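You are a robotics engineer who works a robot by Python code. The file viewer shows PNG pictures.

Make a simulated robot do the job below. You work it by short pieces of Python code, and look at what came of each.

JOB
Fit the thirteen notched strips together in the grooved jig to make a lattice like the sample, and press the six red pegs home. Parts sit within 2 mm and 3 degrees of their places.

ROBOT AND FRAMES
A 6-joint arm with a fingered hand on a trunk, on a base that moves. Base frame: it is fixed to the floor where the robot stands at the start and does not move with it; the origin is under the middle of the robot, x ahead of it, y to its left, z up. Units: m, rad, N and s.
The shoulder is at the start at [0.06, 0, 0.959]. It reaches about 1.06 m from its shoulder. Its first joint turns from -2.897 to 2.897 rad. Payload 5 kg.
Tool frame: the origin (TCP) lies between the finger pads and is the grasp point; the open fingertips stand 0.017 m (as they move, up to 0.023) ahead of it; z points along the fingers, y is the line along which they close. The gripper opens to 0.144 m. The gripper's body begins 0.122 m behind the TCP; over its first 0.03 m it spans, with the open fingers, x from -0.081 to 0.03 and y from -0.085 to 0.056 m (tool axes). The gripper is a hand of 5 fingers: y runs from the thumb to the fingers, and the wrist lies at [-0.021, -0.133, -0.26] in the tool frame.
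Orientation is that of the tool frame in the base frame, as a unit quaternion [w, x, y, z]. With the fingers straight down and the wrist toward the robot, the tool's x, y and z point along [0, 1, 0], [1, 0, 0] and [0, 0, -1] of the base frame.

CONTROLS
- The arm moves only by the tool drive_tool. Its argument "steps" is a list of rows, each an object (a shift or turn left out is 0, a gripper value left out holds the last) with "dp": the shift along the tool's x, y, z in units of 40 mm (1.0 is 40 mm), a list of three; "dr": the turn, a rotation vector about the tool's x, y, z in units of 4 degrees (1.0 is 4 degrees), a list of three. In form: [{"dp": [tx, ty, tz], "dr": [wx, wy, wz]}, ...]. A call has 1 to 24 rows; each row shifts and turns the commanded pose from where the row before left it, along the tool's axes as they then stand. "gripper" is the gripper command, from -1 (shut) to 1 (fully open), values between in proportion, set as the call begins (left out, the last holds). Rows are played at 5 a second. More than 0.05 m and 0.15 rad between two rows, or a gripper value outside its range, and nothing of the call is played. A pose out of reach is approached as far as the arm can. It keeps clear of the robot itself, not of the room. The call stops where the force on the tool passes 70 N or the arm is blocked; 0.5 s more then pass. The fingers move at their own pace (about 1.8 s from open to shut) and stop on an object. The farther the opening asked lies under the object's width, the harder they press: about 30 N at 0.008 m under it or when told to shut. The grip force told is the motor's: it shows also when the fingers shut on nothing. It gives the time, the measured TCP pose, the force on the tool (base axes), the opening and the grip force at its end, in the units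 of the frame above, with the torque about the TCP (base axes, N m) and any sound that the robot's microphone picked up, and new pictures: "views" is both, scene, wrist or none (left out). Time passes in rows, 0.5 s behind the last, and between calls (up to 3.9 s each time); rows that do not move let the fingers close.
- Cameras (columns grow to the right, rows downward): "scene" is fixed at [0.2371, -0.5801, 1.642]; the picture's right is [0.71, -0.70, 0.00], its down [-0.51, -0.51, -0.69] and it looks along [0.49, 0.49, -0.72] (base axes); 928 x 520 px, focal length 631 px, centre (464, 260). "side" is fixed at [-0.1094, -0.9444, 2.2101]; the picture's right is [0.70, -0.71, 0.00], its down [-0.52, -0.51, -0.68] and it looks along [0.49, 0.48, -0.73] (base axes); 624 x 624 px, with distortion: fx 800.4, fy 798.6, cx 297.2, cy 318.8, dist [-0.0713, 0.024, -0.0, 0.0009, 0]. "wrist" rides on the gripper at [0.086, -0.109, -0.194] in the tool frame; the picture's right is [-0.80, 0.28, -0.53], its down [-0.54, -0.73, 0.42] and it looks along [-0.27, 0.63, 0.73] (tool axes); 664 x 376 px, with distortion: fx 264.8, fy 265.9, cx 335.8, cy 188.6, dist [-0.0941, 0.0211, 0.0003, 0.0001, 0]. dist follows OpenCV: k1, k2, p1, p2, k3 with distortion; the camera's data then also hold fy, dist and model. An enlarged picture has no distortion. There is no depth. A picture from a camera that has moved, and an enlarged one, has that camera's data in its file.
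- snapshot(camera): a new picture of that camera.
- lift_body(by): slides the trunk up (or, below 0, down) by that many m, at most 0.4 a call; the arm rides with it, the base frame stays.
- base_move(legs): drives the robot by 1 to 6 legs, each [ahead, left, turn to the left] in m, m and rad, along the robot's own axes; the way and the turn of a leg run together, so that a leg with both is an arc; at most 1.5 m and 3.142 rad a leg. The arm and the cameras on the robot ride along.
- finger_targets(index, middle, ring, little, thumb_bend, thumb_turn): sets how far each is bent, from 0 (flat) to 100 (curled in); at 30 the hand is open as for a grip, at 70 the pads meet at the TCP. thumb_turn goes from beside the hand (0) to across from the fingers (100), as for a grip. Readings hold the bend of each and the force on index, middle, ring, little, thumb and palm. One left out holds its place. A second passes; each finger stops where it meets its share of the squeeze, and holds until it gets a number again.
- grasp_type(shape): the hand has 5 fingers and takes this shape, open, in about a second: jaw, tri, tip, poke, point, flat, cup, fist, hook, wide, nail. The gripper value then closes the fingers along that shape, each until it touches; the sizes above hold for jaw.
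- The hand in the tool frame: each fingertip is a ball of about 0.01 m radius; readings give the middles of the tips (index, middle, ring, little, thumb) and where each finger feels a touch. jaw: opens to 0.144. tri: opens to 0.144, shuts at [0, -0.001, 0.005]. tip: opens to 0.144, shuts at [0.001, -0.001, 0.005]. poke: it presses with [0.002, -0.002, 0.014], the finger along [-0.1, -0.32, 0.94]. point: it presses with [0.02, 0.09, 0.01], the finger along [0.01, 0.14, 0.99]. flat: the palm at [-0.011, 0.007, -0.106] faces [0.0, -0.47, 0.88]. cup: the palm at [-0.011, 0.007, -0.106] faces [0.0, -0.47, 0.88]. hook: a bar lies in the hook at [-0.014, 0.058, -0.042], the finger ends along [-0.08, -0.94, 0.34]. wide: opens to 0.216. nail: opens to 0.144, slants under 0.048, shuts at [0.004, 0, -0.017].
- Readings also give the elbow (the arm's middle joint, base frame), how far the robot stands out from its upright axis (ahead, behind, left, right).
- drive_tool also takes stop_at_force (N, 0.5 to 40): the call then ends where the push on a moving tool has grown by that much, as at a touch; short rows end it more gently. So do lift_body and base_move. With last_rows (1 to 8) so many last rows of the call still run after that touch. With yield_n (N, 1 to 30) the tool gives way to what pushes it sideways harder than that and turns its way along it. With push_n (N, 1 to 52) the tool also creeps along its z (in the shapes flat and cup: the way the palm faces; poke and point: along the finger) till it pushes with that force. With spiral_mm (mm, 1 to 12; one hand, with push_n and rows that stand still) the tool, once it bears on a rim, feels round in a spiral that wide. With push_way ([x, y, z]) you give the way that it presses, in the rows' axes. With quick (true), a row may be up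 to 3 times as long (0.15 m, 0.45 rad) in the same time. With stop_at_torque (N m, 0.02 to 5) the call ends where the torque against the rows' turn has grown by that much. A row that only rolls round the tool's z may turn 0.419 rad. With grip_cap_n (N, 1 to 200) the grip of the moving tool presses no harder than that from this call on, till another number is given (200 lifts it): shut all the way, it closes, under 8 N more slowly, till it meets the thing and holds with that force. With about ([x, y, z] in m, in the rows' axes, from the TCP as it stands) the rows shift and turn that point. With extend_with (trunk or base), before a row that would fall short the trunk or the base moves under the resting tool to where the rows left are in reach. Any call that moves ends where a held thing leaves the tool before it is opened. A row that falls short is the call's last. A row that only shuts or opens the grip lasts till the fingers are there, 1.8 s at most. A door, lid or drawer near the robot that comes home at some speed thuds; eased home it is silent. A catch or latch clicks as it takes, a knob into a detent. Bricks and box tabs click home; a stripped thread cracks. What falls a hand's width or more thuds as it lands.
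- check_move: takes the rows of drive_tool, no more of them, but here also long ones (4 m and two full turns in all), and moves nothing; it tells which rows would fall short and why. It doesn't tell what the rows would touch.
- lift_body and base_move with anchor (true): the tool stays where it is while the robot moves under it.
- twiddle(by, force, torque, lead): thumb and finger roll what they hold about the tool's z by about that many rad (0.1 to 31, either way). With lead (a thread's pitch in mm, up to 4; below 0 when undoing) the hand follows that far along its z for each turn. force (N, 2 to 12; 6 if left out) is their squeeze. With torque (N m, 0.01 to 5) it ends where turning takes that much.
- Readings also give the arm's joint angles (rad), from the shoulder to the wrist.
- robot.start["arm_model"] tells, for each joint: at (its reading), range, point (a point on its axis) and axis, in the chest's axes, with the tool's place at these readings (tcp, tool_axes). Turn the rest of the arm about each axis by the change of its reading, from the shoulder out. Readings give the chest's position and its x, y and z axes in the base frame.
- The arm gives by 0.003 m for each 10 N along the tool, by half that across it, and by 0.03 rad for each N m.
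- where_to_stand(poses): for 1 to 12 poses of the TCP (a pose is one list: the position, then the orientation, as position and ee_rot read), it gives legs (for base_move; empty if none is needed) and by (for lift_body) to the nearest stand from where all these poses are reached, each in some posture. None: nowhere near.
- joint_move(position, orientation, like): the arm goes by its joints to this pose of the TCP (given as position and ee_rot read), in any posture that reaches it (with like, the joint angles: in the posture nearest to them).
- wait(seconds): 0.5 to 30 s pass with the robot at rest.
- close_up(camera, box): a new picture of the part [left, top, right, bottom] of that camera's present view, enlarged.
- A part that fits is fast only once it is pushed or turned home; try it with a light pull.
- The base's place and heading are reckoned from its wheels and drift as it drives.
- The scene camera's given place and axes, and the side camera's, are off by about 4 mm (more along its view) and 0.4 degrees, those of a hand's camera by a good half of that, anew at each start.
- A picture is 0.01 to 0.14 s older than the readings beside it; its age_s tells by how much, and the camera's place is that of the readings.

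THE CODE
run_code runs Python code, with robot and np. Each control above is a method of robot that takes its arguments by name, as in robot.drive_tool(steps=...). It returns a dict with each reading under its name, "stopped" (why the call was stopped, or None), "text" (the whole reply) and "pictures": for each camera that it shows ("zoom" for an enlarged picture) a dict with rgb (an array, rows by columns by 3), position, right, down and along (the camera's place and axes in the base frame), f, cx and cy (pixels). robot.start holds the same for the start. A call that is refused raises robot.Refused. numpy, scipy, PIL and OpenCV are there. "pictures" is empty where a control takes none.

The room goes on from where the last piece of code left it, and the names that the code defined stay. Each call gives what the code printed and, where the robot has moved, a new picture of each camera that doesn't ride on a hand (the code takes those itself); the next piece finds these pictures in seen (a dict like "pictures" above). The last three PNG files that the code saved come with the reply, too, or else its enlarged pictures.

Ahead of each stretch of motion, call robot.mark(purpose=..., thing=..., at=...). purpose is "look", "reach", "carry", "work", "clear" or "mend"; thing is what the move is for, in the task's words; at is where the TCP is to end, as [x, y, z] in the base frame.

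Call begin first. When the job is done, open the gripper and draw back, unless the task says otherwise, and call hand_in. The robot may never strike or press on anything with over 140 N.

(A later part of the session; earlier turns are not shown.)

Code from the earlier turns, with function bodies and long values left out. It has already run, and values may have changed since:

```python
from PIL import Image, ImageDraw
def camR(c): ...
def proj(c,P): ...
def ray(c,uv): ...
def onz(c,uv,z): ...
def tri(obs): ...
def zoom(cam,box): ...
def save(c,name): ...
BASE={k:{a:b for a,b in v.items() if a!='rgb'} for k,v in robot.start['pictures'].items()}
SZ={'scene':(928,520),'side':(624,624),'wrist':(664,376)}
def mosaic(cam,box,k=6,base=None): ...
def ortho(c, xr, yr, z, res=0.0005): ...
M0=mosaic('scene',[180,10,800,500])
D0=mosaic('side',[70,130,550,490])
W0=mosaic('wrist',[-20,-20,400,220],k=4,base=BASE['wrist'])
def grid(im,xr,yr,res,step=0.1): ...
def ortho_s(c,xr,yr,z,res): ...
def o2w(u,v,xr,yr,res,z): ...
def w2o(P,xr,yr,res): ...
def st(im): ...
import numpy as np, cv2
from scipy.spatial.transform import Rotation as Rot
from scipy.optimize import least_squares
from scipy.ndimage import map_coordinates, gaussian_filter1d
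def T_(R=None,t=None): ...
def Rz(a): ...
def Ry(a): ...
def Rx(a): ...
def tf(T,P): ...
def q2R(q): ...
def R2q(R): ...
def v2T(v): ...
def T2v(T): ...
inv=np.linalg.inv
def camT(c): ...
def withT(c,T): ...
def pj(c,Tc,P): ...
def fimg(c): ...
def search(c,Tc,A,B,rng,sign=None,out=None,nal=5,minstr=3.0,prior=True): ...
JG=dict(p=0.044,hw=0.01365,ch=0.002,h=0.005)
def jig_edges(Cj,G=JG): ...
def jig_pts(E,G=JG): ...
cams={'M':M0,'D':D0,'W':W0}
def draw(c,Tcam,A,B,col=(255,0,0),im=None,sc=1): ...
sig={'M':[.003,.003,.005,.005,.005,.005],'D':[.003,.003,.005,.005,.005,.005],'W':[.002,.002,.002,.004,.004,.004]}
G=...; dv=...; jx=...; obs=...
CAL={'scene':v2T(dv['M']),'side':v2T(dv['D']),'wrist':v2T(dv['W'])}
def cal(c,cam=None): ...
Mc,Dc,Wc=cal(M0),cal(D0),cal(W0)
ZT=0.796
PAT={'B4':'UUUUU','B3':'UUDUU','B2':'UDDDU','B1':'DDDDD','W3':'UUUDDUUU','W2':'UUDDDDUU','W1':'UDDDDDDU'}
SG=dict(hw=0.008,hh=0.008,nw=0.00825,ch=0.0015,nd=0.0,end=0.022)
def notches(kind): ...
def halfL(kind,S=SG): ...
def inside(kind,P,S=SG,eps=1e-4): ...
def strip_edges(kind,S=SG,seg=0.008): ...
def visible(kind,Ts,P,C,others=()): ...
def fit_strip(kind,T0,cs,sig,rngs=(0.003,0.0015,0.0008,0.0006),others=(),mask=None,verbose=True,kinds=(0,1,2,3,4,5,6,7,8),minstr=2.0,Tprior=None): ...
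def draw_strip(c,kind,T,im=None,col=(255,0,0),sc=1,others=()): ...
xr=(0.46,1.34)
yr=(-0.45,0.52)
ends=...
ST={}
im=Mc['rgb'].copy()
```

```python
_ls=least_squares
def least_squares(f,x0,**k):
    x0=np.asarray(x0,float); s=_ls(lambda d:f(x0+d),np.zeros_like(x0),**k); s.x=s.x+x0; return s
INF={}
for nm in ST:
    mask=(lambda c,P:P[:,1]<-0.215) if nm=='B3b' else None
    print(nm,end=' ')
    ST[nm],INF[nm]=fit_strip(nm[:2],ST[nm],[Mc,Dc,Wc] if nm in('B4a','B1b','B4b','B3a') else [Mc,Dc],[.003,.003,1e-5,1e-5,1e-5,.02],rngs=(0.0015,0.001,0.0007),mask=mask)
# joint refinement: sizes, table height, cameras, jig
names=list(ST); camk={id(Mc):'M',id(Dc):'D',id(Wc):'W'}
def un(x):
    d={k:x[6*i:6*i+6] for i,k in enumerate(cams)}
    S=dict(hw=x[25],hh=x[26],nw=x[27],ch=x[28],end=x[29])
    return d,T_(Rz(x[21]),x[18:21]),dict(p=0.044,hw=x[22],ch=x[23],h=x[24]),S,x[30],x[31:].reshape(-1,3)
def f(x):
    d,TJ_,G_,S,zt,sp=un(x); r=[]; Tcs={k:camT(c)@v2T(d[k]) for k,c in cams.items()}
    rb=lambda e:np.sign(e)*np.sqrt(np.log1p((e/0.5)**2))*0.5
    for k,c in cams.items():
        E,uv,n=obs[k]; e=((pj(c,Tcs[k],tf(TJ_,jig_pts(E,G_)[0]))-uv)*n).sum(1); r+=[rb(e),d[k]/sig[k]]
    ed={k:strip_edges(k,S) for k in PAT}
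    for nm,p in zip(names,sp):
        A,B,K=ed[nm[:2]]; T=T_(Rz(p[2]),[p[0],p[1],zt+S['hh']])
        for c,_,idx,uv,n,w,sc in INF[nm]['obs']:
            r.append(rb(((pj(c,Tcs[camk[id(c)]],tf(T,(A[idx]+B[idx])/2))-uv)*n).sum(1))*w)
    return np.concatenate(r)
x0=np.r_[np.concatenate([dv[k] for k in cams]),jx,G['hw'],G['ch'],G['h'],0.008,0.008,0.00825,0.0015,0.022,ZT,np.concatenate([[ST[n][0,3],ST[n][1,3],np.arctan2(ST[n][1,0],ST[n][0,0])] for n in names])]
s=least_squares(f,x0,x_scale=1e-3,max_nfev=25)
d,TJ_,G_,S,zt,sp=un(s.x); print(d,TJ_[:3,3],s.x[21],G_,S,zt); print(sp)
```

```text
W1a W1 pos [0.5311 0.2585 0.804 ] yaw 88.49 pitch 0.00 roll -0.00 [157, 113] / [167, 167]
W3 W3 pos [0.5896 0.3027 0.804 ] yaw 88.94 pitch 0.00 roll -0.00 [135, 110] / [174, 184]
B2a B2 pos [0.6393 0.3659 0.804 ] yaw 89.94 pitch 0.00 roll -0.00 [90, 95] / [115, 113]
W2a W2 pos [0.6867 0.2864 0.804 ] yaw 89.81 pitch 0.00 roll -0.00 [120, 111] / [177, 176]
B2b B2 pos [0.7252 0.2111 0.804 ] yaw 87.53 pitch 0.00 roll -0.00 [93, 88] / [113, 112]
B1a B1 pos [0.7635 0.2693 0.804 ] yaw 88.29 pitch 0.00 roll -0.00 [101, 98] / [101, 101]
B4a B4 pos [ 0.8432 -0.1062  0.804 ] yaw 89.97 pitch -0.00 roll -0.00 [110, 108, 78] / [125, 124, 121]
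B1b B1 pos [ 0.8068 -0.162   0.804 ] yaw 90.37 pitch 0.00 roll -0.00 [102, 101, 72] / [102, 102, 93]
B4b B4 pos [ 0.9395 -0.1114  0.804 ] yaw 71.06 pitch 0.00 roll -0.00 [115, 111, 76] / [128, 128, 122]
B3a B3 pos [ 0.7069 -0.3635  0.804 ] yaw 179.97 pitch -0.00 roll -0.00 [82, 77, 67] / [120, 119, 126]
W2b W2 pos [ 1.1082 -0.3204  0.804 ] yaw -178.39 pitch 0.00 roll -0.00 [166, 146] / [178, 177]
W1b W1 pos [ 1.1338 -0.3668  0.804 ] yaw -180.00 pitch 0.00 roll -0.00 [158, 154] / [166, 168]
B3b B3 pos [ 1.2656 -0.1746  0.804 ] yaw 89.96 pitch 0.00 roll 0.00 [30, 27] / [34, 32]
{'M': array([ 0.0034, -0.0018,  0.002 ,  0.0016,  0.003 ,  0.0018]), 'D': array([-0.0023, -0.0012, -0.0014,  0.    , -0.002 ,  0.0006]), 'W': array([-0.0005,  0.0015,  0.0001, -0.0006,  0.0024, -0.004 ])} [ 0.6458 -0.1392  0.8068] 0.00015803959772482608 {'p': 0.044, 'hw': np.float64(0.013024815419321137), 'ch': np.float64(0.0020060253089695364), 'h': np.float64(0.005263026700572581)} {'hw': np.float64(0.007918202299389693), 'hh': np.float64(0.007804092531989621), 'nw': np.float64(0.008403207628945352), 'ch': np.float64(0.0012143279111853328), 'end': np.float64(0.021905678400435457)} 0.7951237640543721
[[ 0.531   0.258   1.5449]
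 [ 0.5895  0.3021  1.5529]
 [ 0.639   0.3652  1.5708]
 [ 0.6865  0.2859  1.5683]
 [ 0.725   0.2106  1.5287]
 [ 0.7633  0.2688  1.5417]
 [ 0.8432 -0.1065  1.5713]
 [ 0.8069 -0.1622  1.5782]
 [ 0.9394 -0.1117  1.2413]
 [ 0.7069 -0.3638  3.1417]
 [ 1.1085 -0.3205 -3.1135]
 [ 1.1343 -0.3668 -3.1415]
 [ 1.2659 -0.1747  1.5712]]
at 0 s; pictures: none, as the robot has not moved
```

```python
dv=d; CAL={'scene':v2T(dv['M']),'side':v2T(dv['D']),'wrist':v2T(dv['W'])}
Mc,Dc,Wc=cal(M0),cal(D0),cal(W0)
TJ=TJ_.copy(); ZT=0.795; SG.update(hw=0.00795,hh=0.0079,nw=0.0084,ch=0.0012,end=0.02195)
for nm,p in zip(names,sp): ST[nm]=T_(Rz(p[2]),[p[0],p[1],ZT+0.008])
AM=robot.start['arm_model']; Q0=np.array(AM['at']); AP=np.array(AM['point']); AX=np.array(AM['axis']); QR=np.array(AM['range'])
TT0=T_(Rot.from_matrix(np.array(AM['tool_axes']).T).as_matrix(),AM['tcp'])
def fk(q,all=False):
    T=np.eye(4); out=[]
    for i in range(7):
        if i!=2:
            R=Rot.from_rotvec(AX[i]/np.linalg.norm(AX[i])*(q[i]-Q0[i])).as_matrix(); T=T@T_(R,AP[i]-R@AP[i])
        out.append(tf(T,AP[i]))
    return (T@TT0,np.array(out)) if all else T@TT0
ACT=[0,1,3,4,5,6]
def ik(T,chest,q0):
    Tl=inv(chest)@T
    def f(a):
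        q=np.zeros(7); q[ACT]=a; E=fk(q); return np.r_[E[:3,3]-Tl[:3,3],0.3*Rot.from_matrix(E[:3,:3]@Tl[:3,:3].T).as_rotvec()]
    s=_ls(f,np.clip(np.array(q0)[ACT],QR[ACT,0]+1e-3,QR[ACT,1]-1e-3),bounds=(QR[ACT,0],QR[ACT,1]),max_nfev=60)
    q=np.zeros(7); q[ACT]=s.x; return q,np.linalg.norm(s.fun)
RD=np.array([[0,1,0],[1,0,0],[0,0,-1.]])
def pose(p,psi,lean=0,tilt=0):
    """psi: heading of tool y (deg); lean about tool y, tilt about tool x (deg)"""
    return T_(Rz(np.radians(psi))@RD@Ry(np.radians(lean))@Rx(np.radians(tilt)),p)
def rT(r): return T_(q2R(r['ee_rot']),r['position'])
def chestT(r): return T_(Rot.from_matrix(np.array(r['chest axes']).T).as_matrix(),r['chest position'])
def pl(T): return [float(v) for v in T[:3,3]]+R2q(T[:3,:3])
def follow(Ts,chest,q,n=6):
    out=[]; Ta=chest@fk(q)
    for Tb in Ts:
        dR=Rot.from_matrix(Ta[:3,:3].T@Tb[:3,:3]).as_rotvec()
        for s in np.linspace(0,1,n+1)[1:]:
            q,e=ik(T_(Ta[:3,:3]@Rot.from_rotvec(dR*s).as_matrix(),Ta[:3,3]+(Tb[:3,3]-Ta[:3,3])*s),chest,q)
        out.append((q,e)); Ta=Tb
    return out
C0=chestT(robot.start)
tests={'B4b':pose([0.94,-0.11,0.81],-19),'jigB-':pose([0.646,-0.14,0.82],-90),'jigB+':pose([0.646,-0.14,0.82],90),'jigBR-':pose([0.646,-0.293,0.82],-90),'jigBL-':pose([0.646,0.015,0.82],-90),'jigWn':pose([0.558,-0.14,0.82],0),'jigWf':pose([0.734,-0.14,0.82],0),
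'W1a':pose([0.53,0.26,0.81],0),'B1a':pose([0.76,0.27,0.81],0),'B3a-':pose([0.707,-0.364,0.81],-90),'B3a+':pose([0.707,-0.364,0.81],90),'peg':pose([0.845,0.28,0.83],0)}
for bx,by in ((0,0),(0.15,-0.1)):
    print('base',bx,by)
    for k,T in tests.items():
        (q,e),=follow([T],T_(None,[bx,by,0.9585]),Q0); print('  ',k,q,round(e,4))
print(robot.where_to_stand(poses=[pl(pose([1.266,-0.24,0.81],0))])['text'])
print(robot.where_to_stand(poses=[pl(pose([1.266,-0.24,0.81],0,0,15))])['text'])
print(robot.where_to_stand(poses=[pl(pose([1.266,-0.24,0.81],0,0,-15))])['text'])
print(robot.where_to_stand(poses=[pl(pose([1.13,-0.367,0.81],90))])['text'])
print(pose([0,0,0],0,0,15)[:3,:3]@np.array([-0.021,-0.133,-0.26]),pose([0,0,0],0,15,0)[:3,:3]@np.array([-0.021,-0.133,-0.26]))
```

```text
base 0 0
   B4b [ 0.1161  1.1628  0.      0.4865 -0.4393  1.0105  0.0137] 0.0
   jigB- [ 0.0125  0.4631  0.      1.6485 -1.1026  1.3455  1.5291] 0.0
   jigB+ [ 0.4233  0.7489  0.      1.1904  0.0048  1.8318 -2.6993] 0.0
   jigBR- [ 0.2761  0.5207  0.      1.56   -1.0776  1.1839  1.3687] 0.0
   jigBL- [-0.2562  0.5121  0.      1.573  -1.1052  1.5572  1.6231] 0.0
   jigWn [ 0.4173  0.0507  0.      2.2072  0.6288  0.4299 -1.1516] 0.0
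   jigWf [ 0.2906  0.4621  0.      1.6501  0.2904  0.5073 -0.747 ] 0.0
   W1a [-0.6159  0.1021  0.      2.1747 -1.0149  0.543   1.196 ] 0.0
   B1a [-0.4129  0.6174  0.      1.4323 -0.6481  0.6271  0.6023] 0.0
   B3a- [ 0.3537  0.761   0.      1.1951 -1.049   1.2406  1.1925] 0.0
   B3a+ [ 0.6462  1.3117  0.      0.206  -0.3461  2.3792 -3.0019] 0.0542
   peg [-0.3773  0.8656  0.      0.9663 -0.561   0.847   0.3424] 0.0
base 0.15 -0.1
   B4b [-0.0216  0.5593  0.      1.5257 -0.6049  0.5625  0.5571] 0.0
   jigB- [-0.2204  0.1166  0.      2.1278 -1.0832  1.3756  1.7716] 0.0
   jigB+ [ 0.3629  0.2753  0.      1.9211  0.1889  1.5122 -2.6667] 0.0
   jigBR- [ 0.1438  0.1018  0.      2.1461 -1.1164  1.1335  1.6193] 0.0
   jigBL- [-0.5387  0.2602  0.      1.9412 -1.0371  1.6087  1.8713] 0.0
   jigWn [ 0.2782 -0.3862  0.      2.5656  0.2745  0.5082 -0.7364] 0.0306
   jigWf [ 0.1566  0.0419  0.      2.2173  0.2995  0.3007 -0.5646] 0.0
   W1a [-1.0664  0.0358  0.      2.2533 -1.1322  0.8503  1.5066] 0.0
   B1a [-0.6962  0.421   0.      1.7386 -0.9358  0.6915  1.0745] 0.0
   B3a- [ 0.2687  0.3001  0.      1.9146 -1.1077  1.0743  1.5244] 0.0
   B3a+ [ 0.6544  0.7181  0.      1.2674 -0.1277  1.9306 -2.9545] 0.0
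   peg [-0.6201  0.5898  0.      1.4245 -0.8011  0.7761  0.8091] 0.0
legs: None
by: None
legs: None
by: None
legs: None
by: None
legs: None
by: None
[-0.0612 -0.021   0.2856] [-0.133  -0.0876  0.2457]
at 0 s; pictures: scene, side
```

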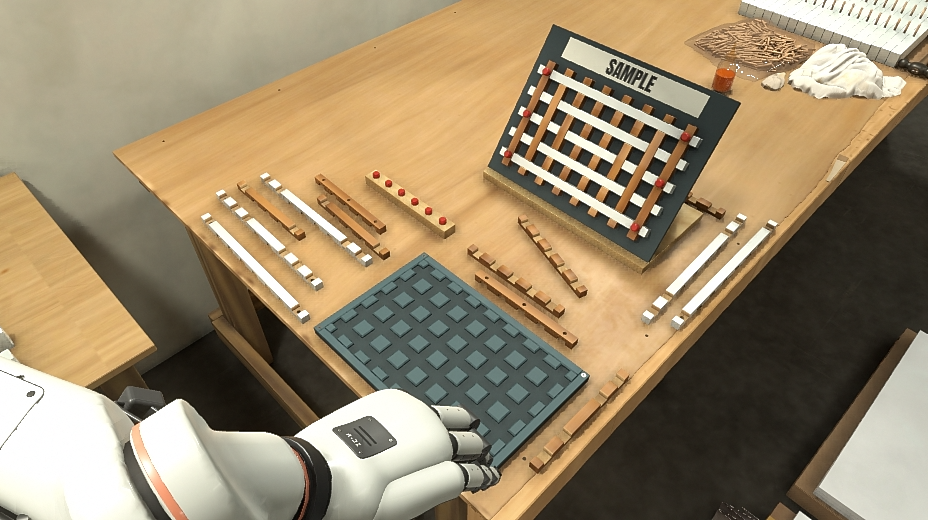

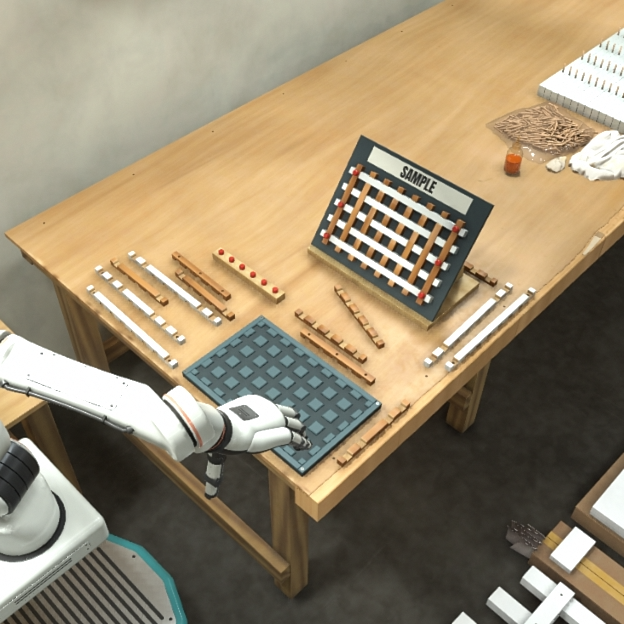

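```python
for nm,T in [('x%.2f'%x,pose([x,-0.3,0.81],0)) for x in (1.0,1.05,1.1,1.15,1.2)]+[('B3b t%d'%t,pose([1.266,-0.25,0.81],0,10,t)) for t in (-20,-30,-40,-50)]+[('W1b l%d'%l,pose([1.09,-0.367,0.81],90,l)) for l in (-10,-20,-30)]:
    r=robot.where_to_stand(poses=[pl(T)]); print(nm,(T@np.array([-0.021,-0.133,-0.26,1]))[:3],r['text'].replace('\n',' '))
def ony(c,uv,y):
    d=ray(c,uv); p=np.asarray(c['position']); return p+d*(y-p[1])/d[1]
mp=lambda u,v:(1750+2*u,2*v)
print('base top corners',onz(Mc,mp(513,769),ZT+0.02),onz(Mc,mp(693,612),ZT+0.02),onz(Mc,mp(35,484),ZT+0.02),'bottom',onz(Mc,mp(513,793),ZT))
for y in (-0.255,-0.26): print('board right edge',ony(Mc,mp(531,757),y),ony(Mc,mp(805,277),y),ony(Mc,mp(808,280),y))
print('left',ony(Mc,mp(48,468),0.138),ony(Mc,mp(245,42),0.138))
```

```text
x1.00 [ 0.867 -0.321  1.07 ] legs: [[0.225, -0.45, 0.0]] by: 0.0
x1.05 [ 0.917 -0.321  1.07 ] legs: [[0.225, -0.45, 0.0]] by: 0.1
x1.10 [ 0.967 -0.321  1.07 ] legs: [[0.225, -0.45, 0.0]] by: 0.1
x1.15 [ 1.017 -0.321  1.07 ] legs: None by: None
x1.20 [ 1.067 -0.321  1.07 ] legs: None by: None
B3b t-20 [ 1.0521 -0.3052  1.0022] legs: None by: None
B3b t-30 [ 1.0208 -0.2982  0.9626] legs: None by: None
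B3b t-40 [ 0.997  -0.2904  0.9183] legs: None by: None
B3b t-50 [ 0.9813 -0.282   0.8706] legs: [[0.225, -0.45, 0.0]] by: 0.0
W1b l-10 [ 1.0655 -0.5     1.0697] legs: None by: None
W1b l-20 [ 1.0208 -0.5     1.0615] legs: None by: None
W1b l-30 [ 0.9782 -0.5     1.0457] legs: [[0.225, -0.45, 0.0]] by: 0.0
base top corners [ 1.0229 -0.2561  0.815 ] [ 1.2256 -0.259   0.815 ] [1.0184 0.1376 0.815 ] bottom [ 1.0248 -0.2597  0.795 ]
board right edge [ 1.0468 -0.255   0.807 ] [ 1.2211 -0.255   1.0655] [ 1.2276 -0.255   1.0607]
board right edge [ 1.0345 -0.26    0.8198] [ 1.2061 -0.26    1.0744] [ 1.2125 -0.26    1.0697]
left [1.0318 0.138  0.8215] [1.2086 0.138  1.0729]
at 0 s; pictures: scene, side
```

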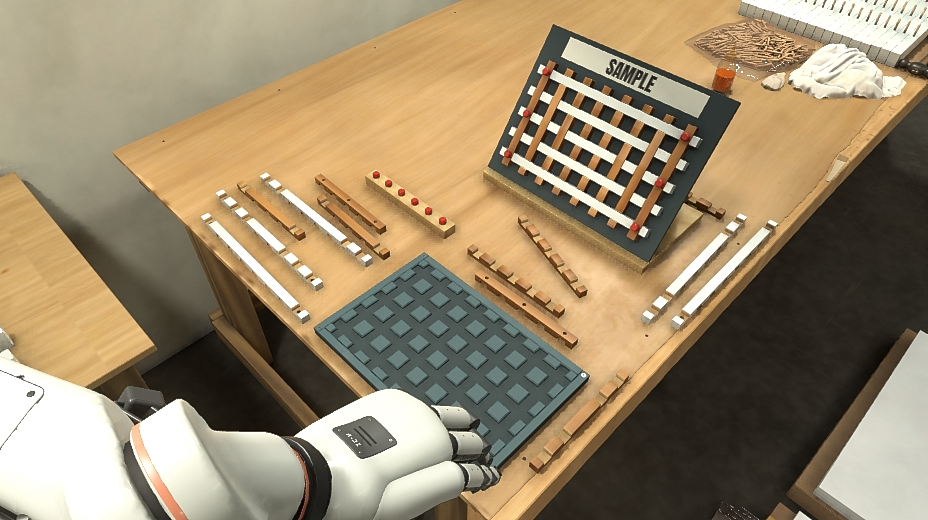

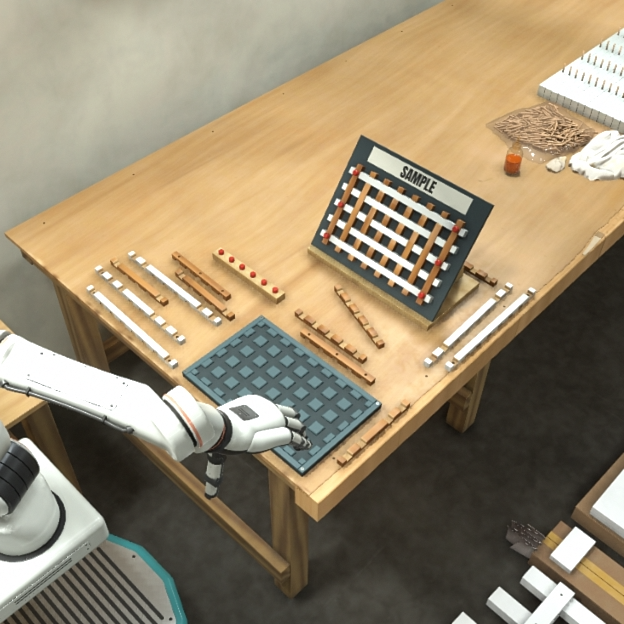

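```python
LOG=[]
def show(r,keys=('stopped','position','ee_rot','contact_force','torque','opening','grasp_force','finger forces')):
    global last
    last=r; LOG.append({k:v for k,v in r.items() if k!='pictures'})
    print('; '.join('%s=%s'%(k,r.get(k)) for k in keys))
    for k in r:
        if k not in robot.start and k not in('pictures',): print('   ',k,':',r[k])
    return r
g=tf(ST['B4b'],[-0.022,0,0.004])
robot.mark(purpose='reach',thing='brown strip with all notches on top',at=[float(v) for v in g])
r=show(robot.grasp_type(shape='tip')); print(r['text'])
save(zoom('side',[180,370,340,520]),'a.png'); save(zoom('scene',[330,370,530,520]),'b.png')
w=robot.snapshot(camera='wrist')['pictures']['wrist']; Image.fromarray(w['rgb']).resize((1328,752),Image.LANCZOS).save('c.png')
```

```text
stopped=None; position=[0.3664, -0.3521, 1.0547]; ee_rot=[-0.001, 0.708, 0.706, 0.0]; contact_force=[0.5, -0.1, 0.7]; torque=[-0.01, 0.02, -0.01]; opening=0.14; grasp_force=0.1; finger forces=[0.1, 0.0, 0.0, 0.0, 0.1, 0.0]
clock: 0.9
position: [0.3664, -0.3521, 1.0547]
ee_rot: [-0.001, 0.708, 0.706, 0.0]
contact_force: [0.5, -0.1, 0.7]
torque: [-0.01, 0.02, -0.01]
opening: 0.14
grasp_force: 0.1
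shape: tip
bend: [32.0, 90.0, 94.0, 93.0, 31.0, 97.0]
finger forces: [0.1, 0.0, 0.0, 0.0, 0.1, 0.0]
fingertips: [[0.0017, 0.076, 0.0061], [-0.013, -0.0061, -0.0597], [-0.0369, -0.0096, -0.0751], [-0.0523, -0.0126, -0.081], [-0.0004, -0.0828, 0.0029]]
joint angles: [1.136, -0.117, 0.0, 1.78, 0.192, 1.466, -1.695]
elbow: [0.0593, 0.0044, 1.3164]
trunk travel left (down, up): [-0.368, 0.222]
robot x, y, heading: [0.0027, 0.0009, -0.003]
stands out: [0.456, 0.319, 0.319, 0.44]
chest position: [0.0009, -0.0011, 0.9585]
chest axes: [[1.0, 0.0, -0.0001], [0.0, 1.0, 0.0004], [0.0001, -0.0004, 1.0]]
at 1 s; pictures: scene, side, a.png, b.png, c.png
```

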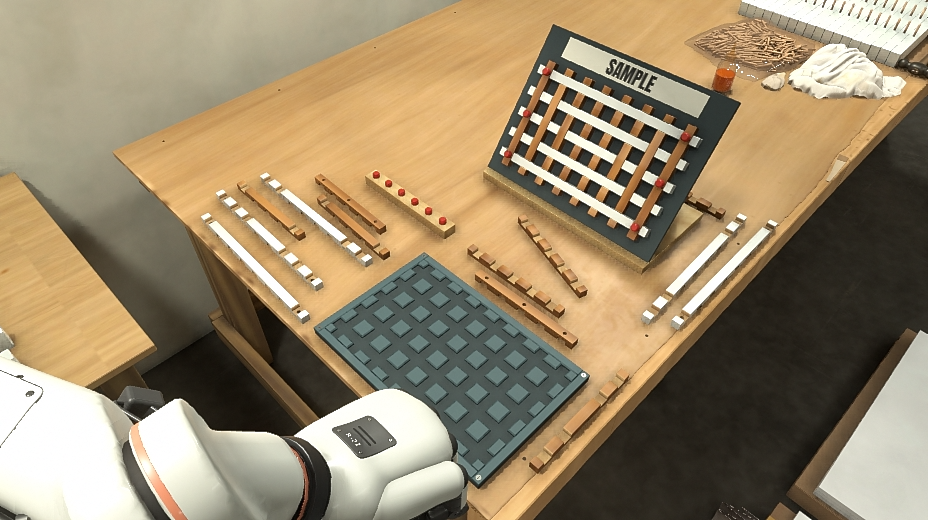

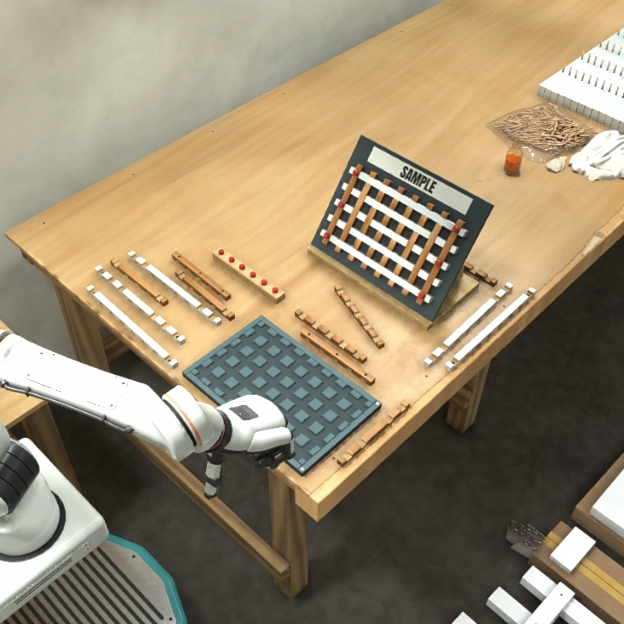

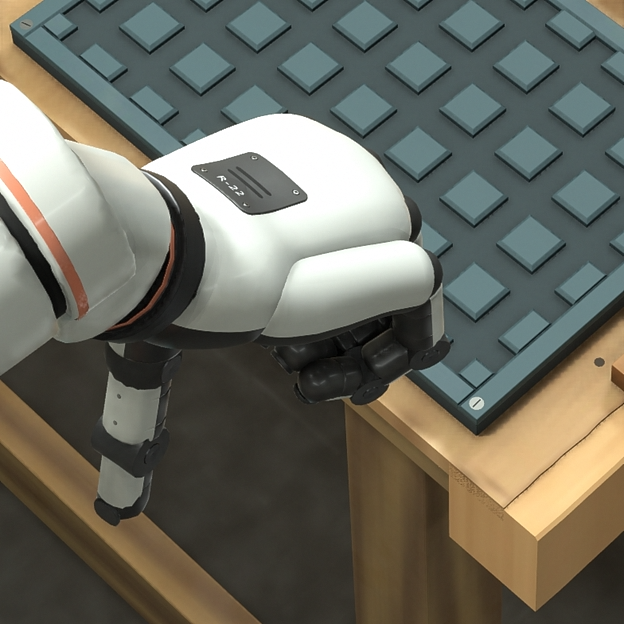

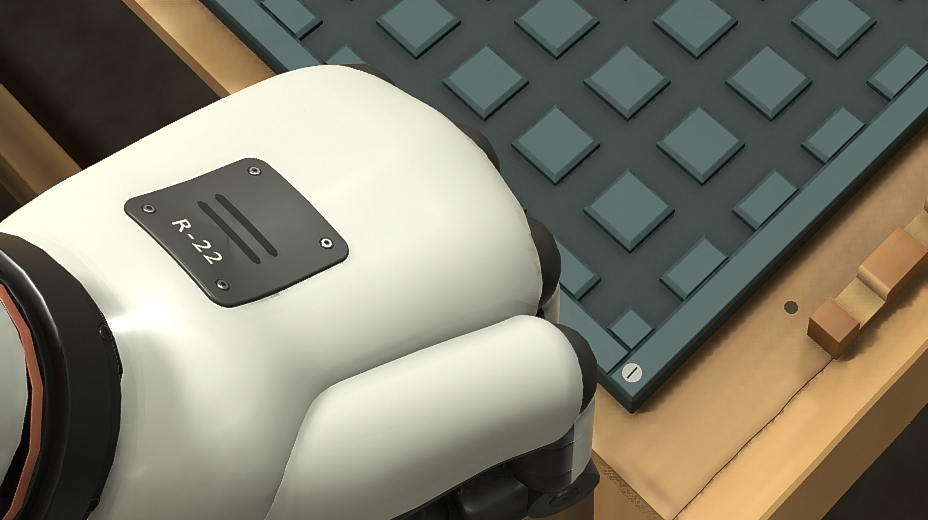

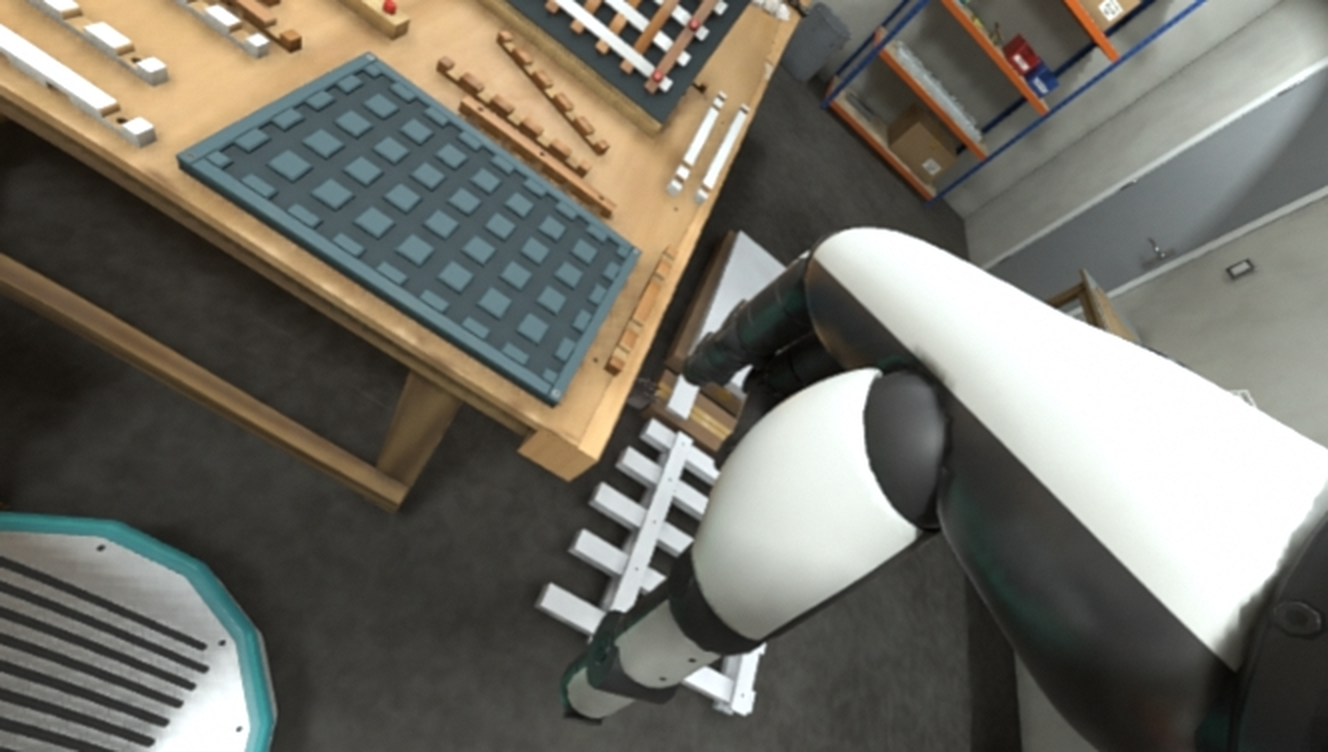

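```python
CMD=rT(last)
W2T=inv(rT(robot.start))@camT(BASE['wrist'])   # nominal wrist camera in the tool frame
def gv(op): return float(np.clip(-1+2*op/0.144,-1,1))
def rows_from(T0,Ts):
    rows=[]
    for T in Ts:
        v=T2v(inv(T0)@T); rows.append({'dp':[float(a) for a in v[:3]/0.04],'dr':[float(a) for a in np.degrees(v[3:])/4]}); T0=T
    return rows
def path(T0,vias,step=0.042,rstep=0.125,blend=0.03,nmin=1,ease=True,rot=None):
    """smooth path through via poses; corners rounded; eased ends"""
    Ps=[T0]+list(vias); seg=[]
    for a,b in zip(Ps[:-1],Ps[1:]):
        rv=Rot.from_matrix(a[:3,:3].T@b[:3,:3]).as_rotvec(); seg.append((a,b,rv,max(np.linalg.norm(b[:3,3]-a[:3,3])/step,np.linalg.norm(rv)/rstep,1e-6)))
    tot=sum(s[3] for s in seg); N=600; ss=np.linspace(0,tot,N); cum=np.r_[0,np.cumsum([s[3] for s in seg])]
    pos=[];qs=[]
    for s in ss:
        i=min(np.searchsorted(cum,s,side='right')-1,len(seg)-1); a,b,rv,L=seg[i]; t=(s-cum[i])/L
        pos.append(a[:3,3]+(b[:3,3]-a[:3,3])*t); q=Rot.from_matrix(a[:3,:3]@Rot.from_rotvec(rv*t).as_matrix()).as_quat()
        qs.append(q if not qs or q@qs[-1]>0 else -q)
    X=np.c_[np.array(pos),np.array(qs)]
    if len(seg)>1 and blend>0:
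        sgm=blend/step/2/tot*N; pad=min(N-1,int(4*sgm)+1)
        Xp=np.r_[2*X[0]-X[pad:0:-1],X,2*X[-1]-X[-2:-pad-2:-1]]; X=gaussian_filter1d(Xp,sgm,axis=0)[pad:-pad]
    n=max(nmin,int(np.ceil(tot+(2 if ease and tot>1.5 else 0))))
    w=np.ones(n)
    if ease and n>=4: w[0]=0.45; w[1]=0.85; w[-1]=0.3; w[-2]=0.65 if n>4 else 0.8
    elif ease and n>=2: w[-1]=0.6
    while (w/w.sum()*tot).max()>1.1: w=np.insert(w,len(w)//2,1.0)
    out=[]
    for t in np.cumsum(w)/w.sum():
        x=np.array([np.interp(t,np.linspace(0,1,N),X[:,k]) for k in range(7)]); out.append(T_(Rot.from_quat(x[3:]).as_matrix(),x[:3]))
    out[-1]=Ps[-1].copy(); return out
def run(Ts,op=None,**k):
    global CMD
    for i in range(0,len(Ts),24):
        part=Ts[i:i+24]; kk=dict(k)
        if op is not None and i==0: kk['gripper']=gv(op)
        r=robot.drive_tool(steps=rows_from(CMD,part),**kk)
        if r['stopped'] or 'push_n' in k or 'yield_n' in k: CMD=rT(r); show(r); return r
        CMD=part[-1].copy()
    show(r); e=T2v(inv(rT(r))@CMD); print('   cmd-meas (tool axes) mm',np.round(e[:3]*1e3,1),'deg',np.round(np.degrees(e[3:]),2),'tips',r['fingertips'][0],r['fingertips'][4])
    return r
def mv(vias,op=None,pk={},**k):
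    if isinstance(vias,np.ndarray): vias=[vias]
    return run(path(CMD,vias,**pk),op,**k)
def up(T,dz): T=T.copy(); T[2,3]+=dz; return T
def yaw_of(T): return np.degrees(np.arctan2(T[1,0],T[0,0]))
def mark(p,thing,T): robot.mark(purpose=p,thing=thing,at=[round(float(v),4) for v in (T[:3,3] if np.ndim(T)==2 else T)])
def wview(box=(120,40,480,376)):
    z=zoom('wrist',box); z['cam']='wrist'; return z
g=tf(ST['B4b'],[-0.022,0,0]); Tg=pose([g[0],g[1],ZT+0.019],yaw_of(ST['B4b'])-90)
Ts=path(CMD,[up(Tg,0.11)@T_(None,[0,-0.05,0]),up(Tg,0.035)],blend=0.08); print(len(Ts))
print(robot.check_move(steps=rows_from(CMD,Ts))['text'])
r=run(Ts,op=0.032); print(r['text'])
z=wview(); save(z,'a.png'); print({a:b for a,b in z.items() if a!='rgb'})
```

```text
19
every row is in reach
fingertips at the last pose, as now bent (base frame): [[1.004, -0.153, 0.844], [0.923, -0.141, 0.91], [0.91, -0.162, 0.926], [0.903, -0.175, 0.931], [0.853, -0.103, 0.847]]
stopped=None; position=[0.9316, -0.1301, 0.8513]; ee_rot=[0.002, 0.812, 0.583, -0.001]; contact_force=[-1.1, 0.6, -0.2]; torque=[0.0, -0.01, -0.01]; opening=0.0302; grasp_force=0.1; finger forces=[0.0, 0.0, 0.2, 0.1, 0.0, 0.0]
    joints allow a turn about the tool's z of : [0.175, -0.349]
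   cmd-meas (tool axes) mm [-2.1  1.4  2.3] deg [0.12 0.23 0.23] tips [-0.0002, 0.0247, 0.0061] [0.0003, -0.0262, 0.0042]
clock: 5.8
position: [0.9316, -0.1301, 0.8513]
ee_rot: [0.002, 0.812, 0.583, -0.001]
contact_force: [-1.1, 0.6, -0.2]
torque: [0.0, -0.01, -0.01]
opening: 0.0302
grasp_force: 0.1
shape: tip
bend: [61.0, 93.0, 95.0, 96.0, 62.0, 100.0]
finger forces: [0.0, 0.0, 0.2, 0.1, 0.0, 0.0]
fingertips: [[-0.0002, 0.0247, 0.0061], [-0.0116, -0.0053, -0.0652], [-0.0352, -0.01, -0.0772], [-0.052, -0.0121, -0.0879], [0.0003, -0.0262, 0.0042]]
joint angles: [0.145, 1.086, 0.0, 0.525, -0.422, 1.044, -0.047]
elbow: [0.3883, -0.0465, 1.0889]
joints allow a turn about the tool's z of: [0.175, -0.349]
trunk travel left (down, up): [-0.368, 0.222]
robot x, y, heading: [0.0027, 0.0009, -0.003]
stands out: [0.995, 0.319, 0.319, 0.319]
chest position: [0.0028, 0.0006, 0.9578]
chest axes: [[1.0, 0.0, -0.002], [0.0, 1.0, 0.0], [0.002, 0.0, 1.0]]
{'position': array([ 0.8553, -0.0109,  1.0445]), 'right': array([ 0.0136, -0.844 ,  0.5362]), 'down': array([-0.8597, -0.2836, -0.4248]), 'along': array([ 0.5106, -0.4552, -0.7295]), 'f': 272.4, 'cx': 374.4, 'cy': 165.7, 'age_s': 0.047, 'cam': 'wrist'}
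at 6 s; pictures: scene, side, a.png
```

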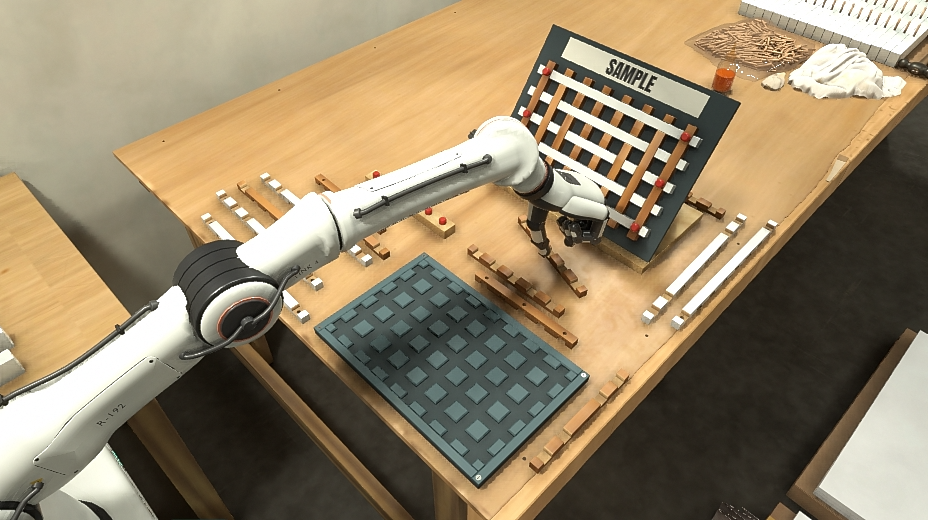

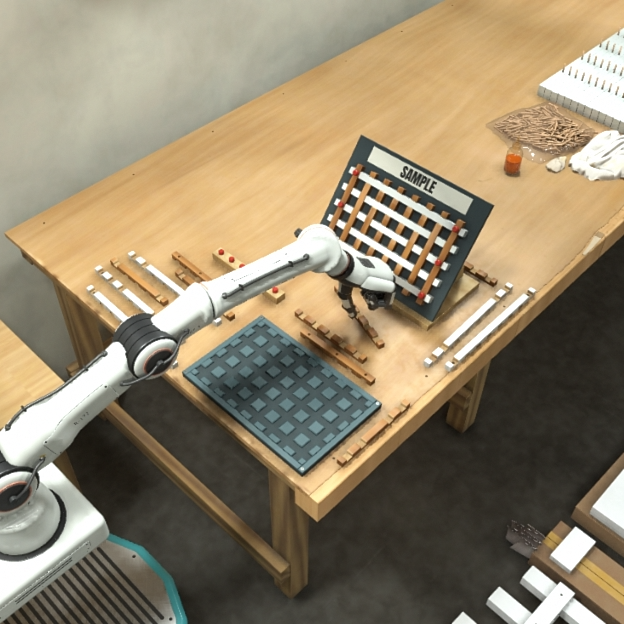

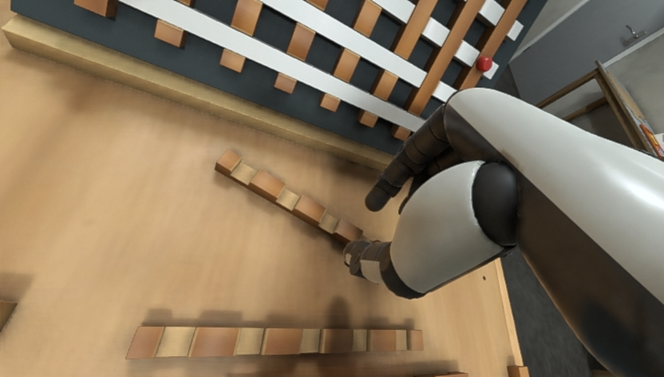

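```python
def wbox(P,margin=12):
    """box in the wrist picture around world points"""
    c=withT(BASE['wrist'],rT(last)@W2T); uv=proj(c,P); return [max(0,uv[:,0].min()-margin),max(0,uv[:,1].min()-margin),min(664,uv[:,0].max()+margin),min(376,uv[:,1].max()+margin)]
def fbox(cam,P,margin=6):
    uv=proj(cal(BASE[cam],cam),P); W,H=SZ[cam]; return [max(0,uv[:,0].min()-margin),max(0,uv[:,1].min()-margin),min(W,uv[:,0].max()+margin),min(H,uv[:,1].max()+margin)]
def zc(cam,box):
    z=zoom(cam,box); z['cam']=cam; c=cal(z); c['raw']=camT(z); return c
def ext(kind,T,u0=None,u1=None):
    L=halfL(kind); u0=-L if u0 is None else u0; u1=L if u1 is None else u1
    return tf(T,np.array([[u,v,w] for u in np.linspace(u0,u1,4) for v in(-.008,.008) for w in(-.008,.008)]))
z1=zc('wrist',wbox(ext('B4',ST['B4b'],-0.03,0.11))); z2=zc('wrist',wbox(ext('B4',ST['B4a'])))
print(z1['f'],z2['f'])
print(ST['B4b'][:3,3],yaw_of(ST['B4b'])); T1,i1=fit_strip('B4',ST['B4b'],[z1],[.005,.005,.005,.005,.005,.02],mask=lambda c,P:tf(inv(ST['B4b']),P)[:,0]>0.0); print(i1['sd'])
print(ST['B4a'][:3,3],yaw_of(ST['B4a'])); T2,i2=fit_strip('B4',ST['B4a'],[z2],[.005,.005,.005,.005,.005,.02]); print(i2['sd'])
save(draw_strip(z1,'B4',T1,draw_strip(z1,'B4',ST['B4b'],col=(0,255,0),sc=2),sc=2),'a.png')
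save(draw_strip(z2,'B4',T2,draw_strip(z2,'B4',ST['B4a'],col=(0,255,0),sc=2),sc=2),'b.png')
save(zc('side',[310,270,410,370]),'c.png')
```

```text
819.5 556.6
[ 0.9394 -0.1117  0.803 ] 71.12297261833902
B4 pos [ 0.9415 -0.1094  0.8025] yaw 71.02 pitch -0.15 roll -0.19 [57] / [61]
[0.0001 0.0002 0.0005 0.0034 0.0044 0.0022]
[ 0.8432 -0.1065  0.803 ] 90.02705949098977
B4 pos [ 0.8446 -0.1057  0.8014] yaw 90.01 pitch -0.15 roll 0.23 [99] / [119]
[0.0001 0.     0.0002 0.0023 0.0023 0.0003]
at 6 s; pictures: a.png, b.png, c.png
```

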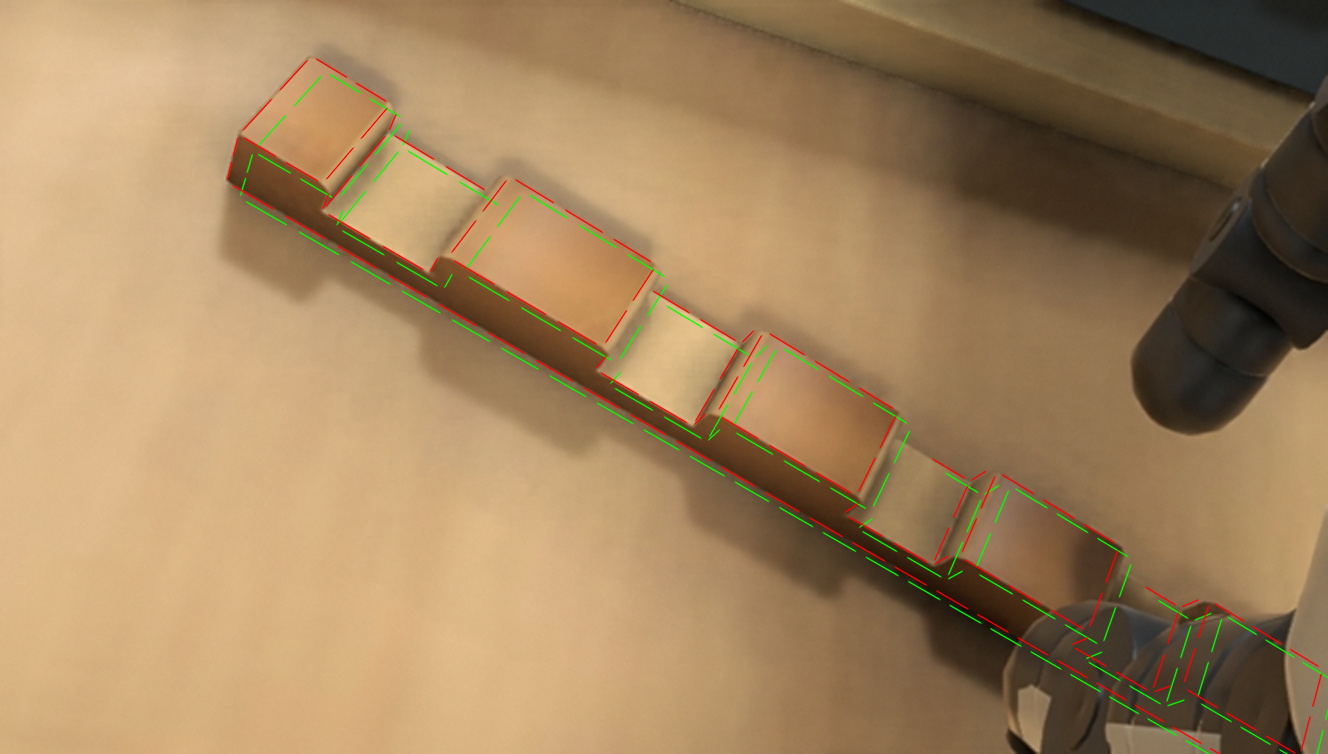

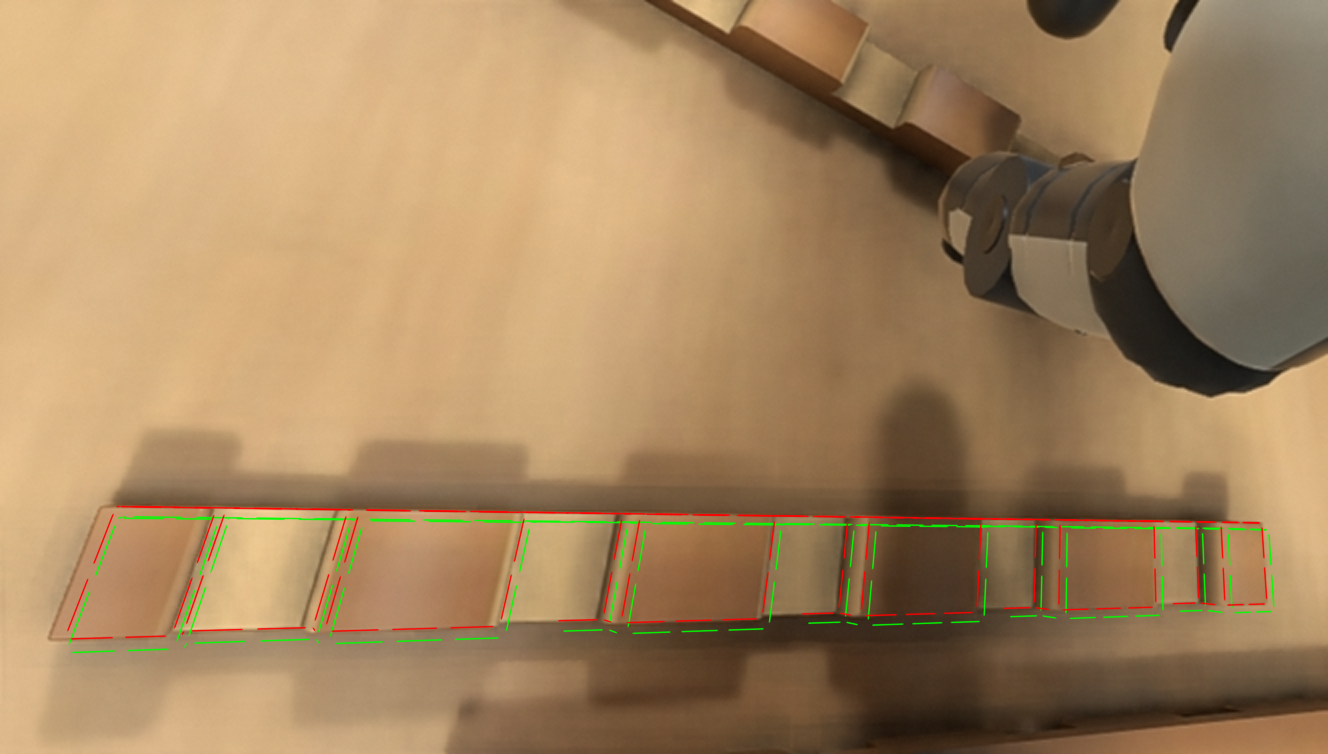

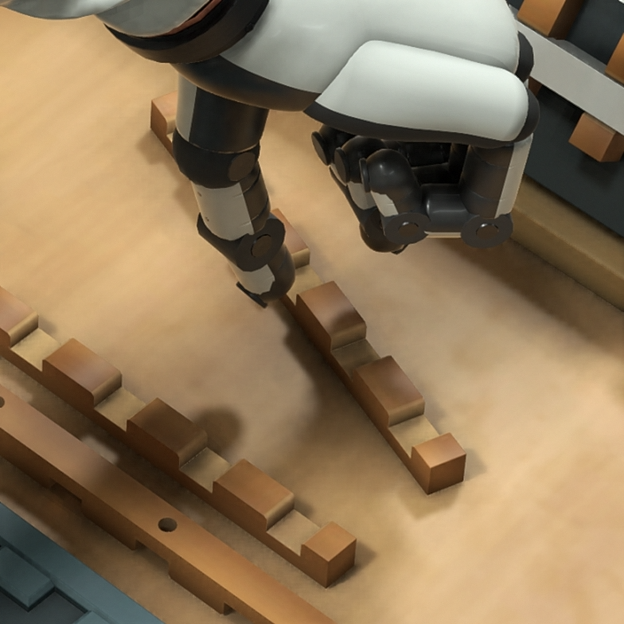

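```python
WOBS=[(z1,'B4b'),(z2,'B4a')]
def run(Ts,op=None,**k):
    global CMD
    for i in range(0,len(Ts),24):
        part=Ts[i:i+24]; kk=dict(k)
        if op is not None and i==0: kk['gripper']=gv(op)
        r=robot.drive_tool(steps=rows_from(CMD,part),**kk)
        CMD=part[-1].copy()
        if r['stopped']: break
    show(r); e=T2v(inv(rT(r))@CMD); print('   aim-meas (tool axes) mm',np.round(e[:3]*1e3,1),'deg',np.round(np.degrees(e[3:]),2),'tips',r['fingertips'][0],r['fingertips'][4])
    CMD=rT(r); return r
CMD=rT(last)
Ts_=ST['B4b'].copy(); Ts_[:2,3]=[0.9412,-0.1098]
g=tf(Ts_,[-0.022,0,0]); Tg=pose([g[0],g[1],ZT+0.012],71.05-90)
Tg=Tg@T_(None,[0,0.0007,0])
r=mv([up(Tg,0.022),Tg],pk=dict(step=0.005,blend=0.005),stop_at_force=2.5)
print(r['text'])
z=zc('wrist',(230,170,400,290)); save(z,'a.png')
save(zc('side',[320,285,400,365]),'b.png')
```

```text
stopped=stopped in row 10: the force on the tool changed by as much as was asked; the commanded pose now lies on the row's line, as far along as the tool got; position=[0.9353, -0.1296, 0.8133]; ee_rot=[-0.002, 0.813, 0.582, 0.001]; contact_force=[0.4, 0.1, 0.8]; torque=[0.01, 0.0, 0.04]; opening=0.0301; grasp_force=0.1; finger forces=[0.3, 0.1, 0.1, 0.0, 0.6, 0.0]
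    touch : [None, None, None, None, [0.0048, -0.0319, 0.0187]]
    joints allow a turn about the tool's z of : [0.349, -0.349]
    stopped in row 10 : the force on the tool changed by as much as was asked; the commanded pose now lies on the row's line, as far along as the tool got
   aim-meas (tool axes) mm [-1.4 -0.1  6.3] deg [-0.12 -0.23  0.15] tips [-0.0002, 0.0247, 0.0061] [0.0003, -0.0262, 0.0042]
clock: 8.4
position: [0.9353, -0.1296, 0.8133]
ee_rot: [-0.002, 0.813, 0.582, 0.001]
contact_force: [0.4, 0.1, 0.8]
torque: [0.01, 0.0, 0.04]
opening: 0.0301
grasp_force: 0.1
shape: tip
bend: [61.0, 93.0, 95.0, 96.0, 62.0, 100.0]
finger forces: [0.3, 0.1, 0.1, 0.0, 0.6, 0.0]
fingertips: [[-0.0002, 0.0247, 0.0061], [-0.0116, -0.0053, -0.0652], [-0.0352, -0.01, -0.0772], [-0.052, -0.0121, -0.0879], [0.0003, -0.0262, 0.0042]]
touch: [-, -, -, -, [0.0048, -0.0319, 0.0187]]
joint angles: [0.145, 1.122, 0.0, 0.548, -0.405, 0.977, -0.012]
elbow: [0.392, -0.0453, 1.0764]
joints allow a turn about the tool's z of: [0.349, -0.349]
trunk travel left (down, up): [-0.368, 0.222]
robot x, y, heading: [0.0027, 0.0009, -0.003]
stands out: [1.0, 0.319, 0.319, 0.319]
chest position: [0.0028, 0.0006, 0.9577]
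chest axes: [[1.0, 0.0, -0.002], [0.0, 1.0, 0.0], [0.002, 0.0, 1.0]]
stopped in row 10: the force on the tool changed by as much as was asked; the commanded pose now lies on the row's line, as far along as the tool got
at 8 s; pictures: scene, side, a.png, b.png
```

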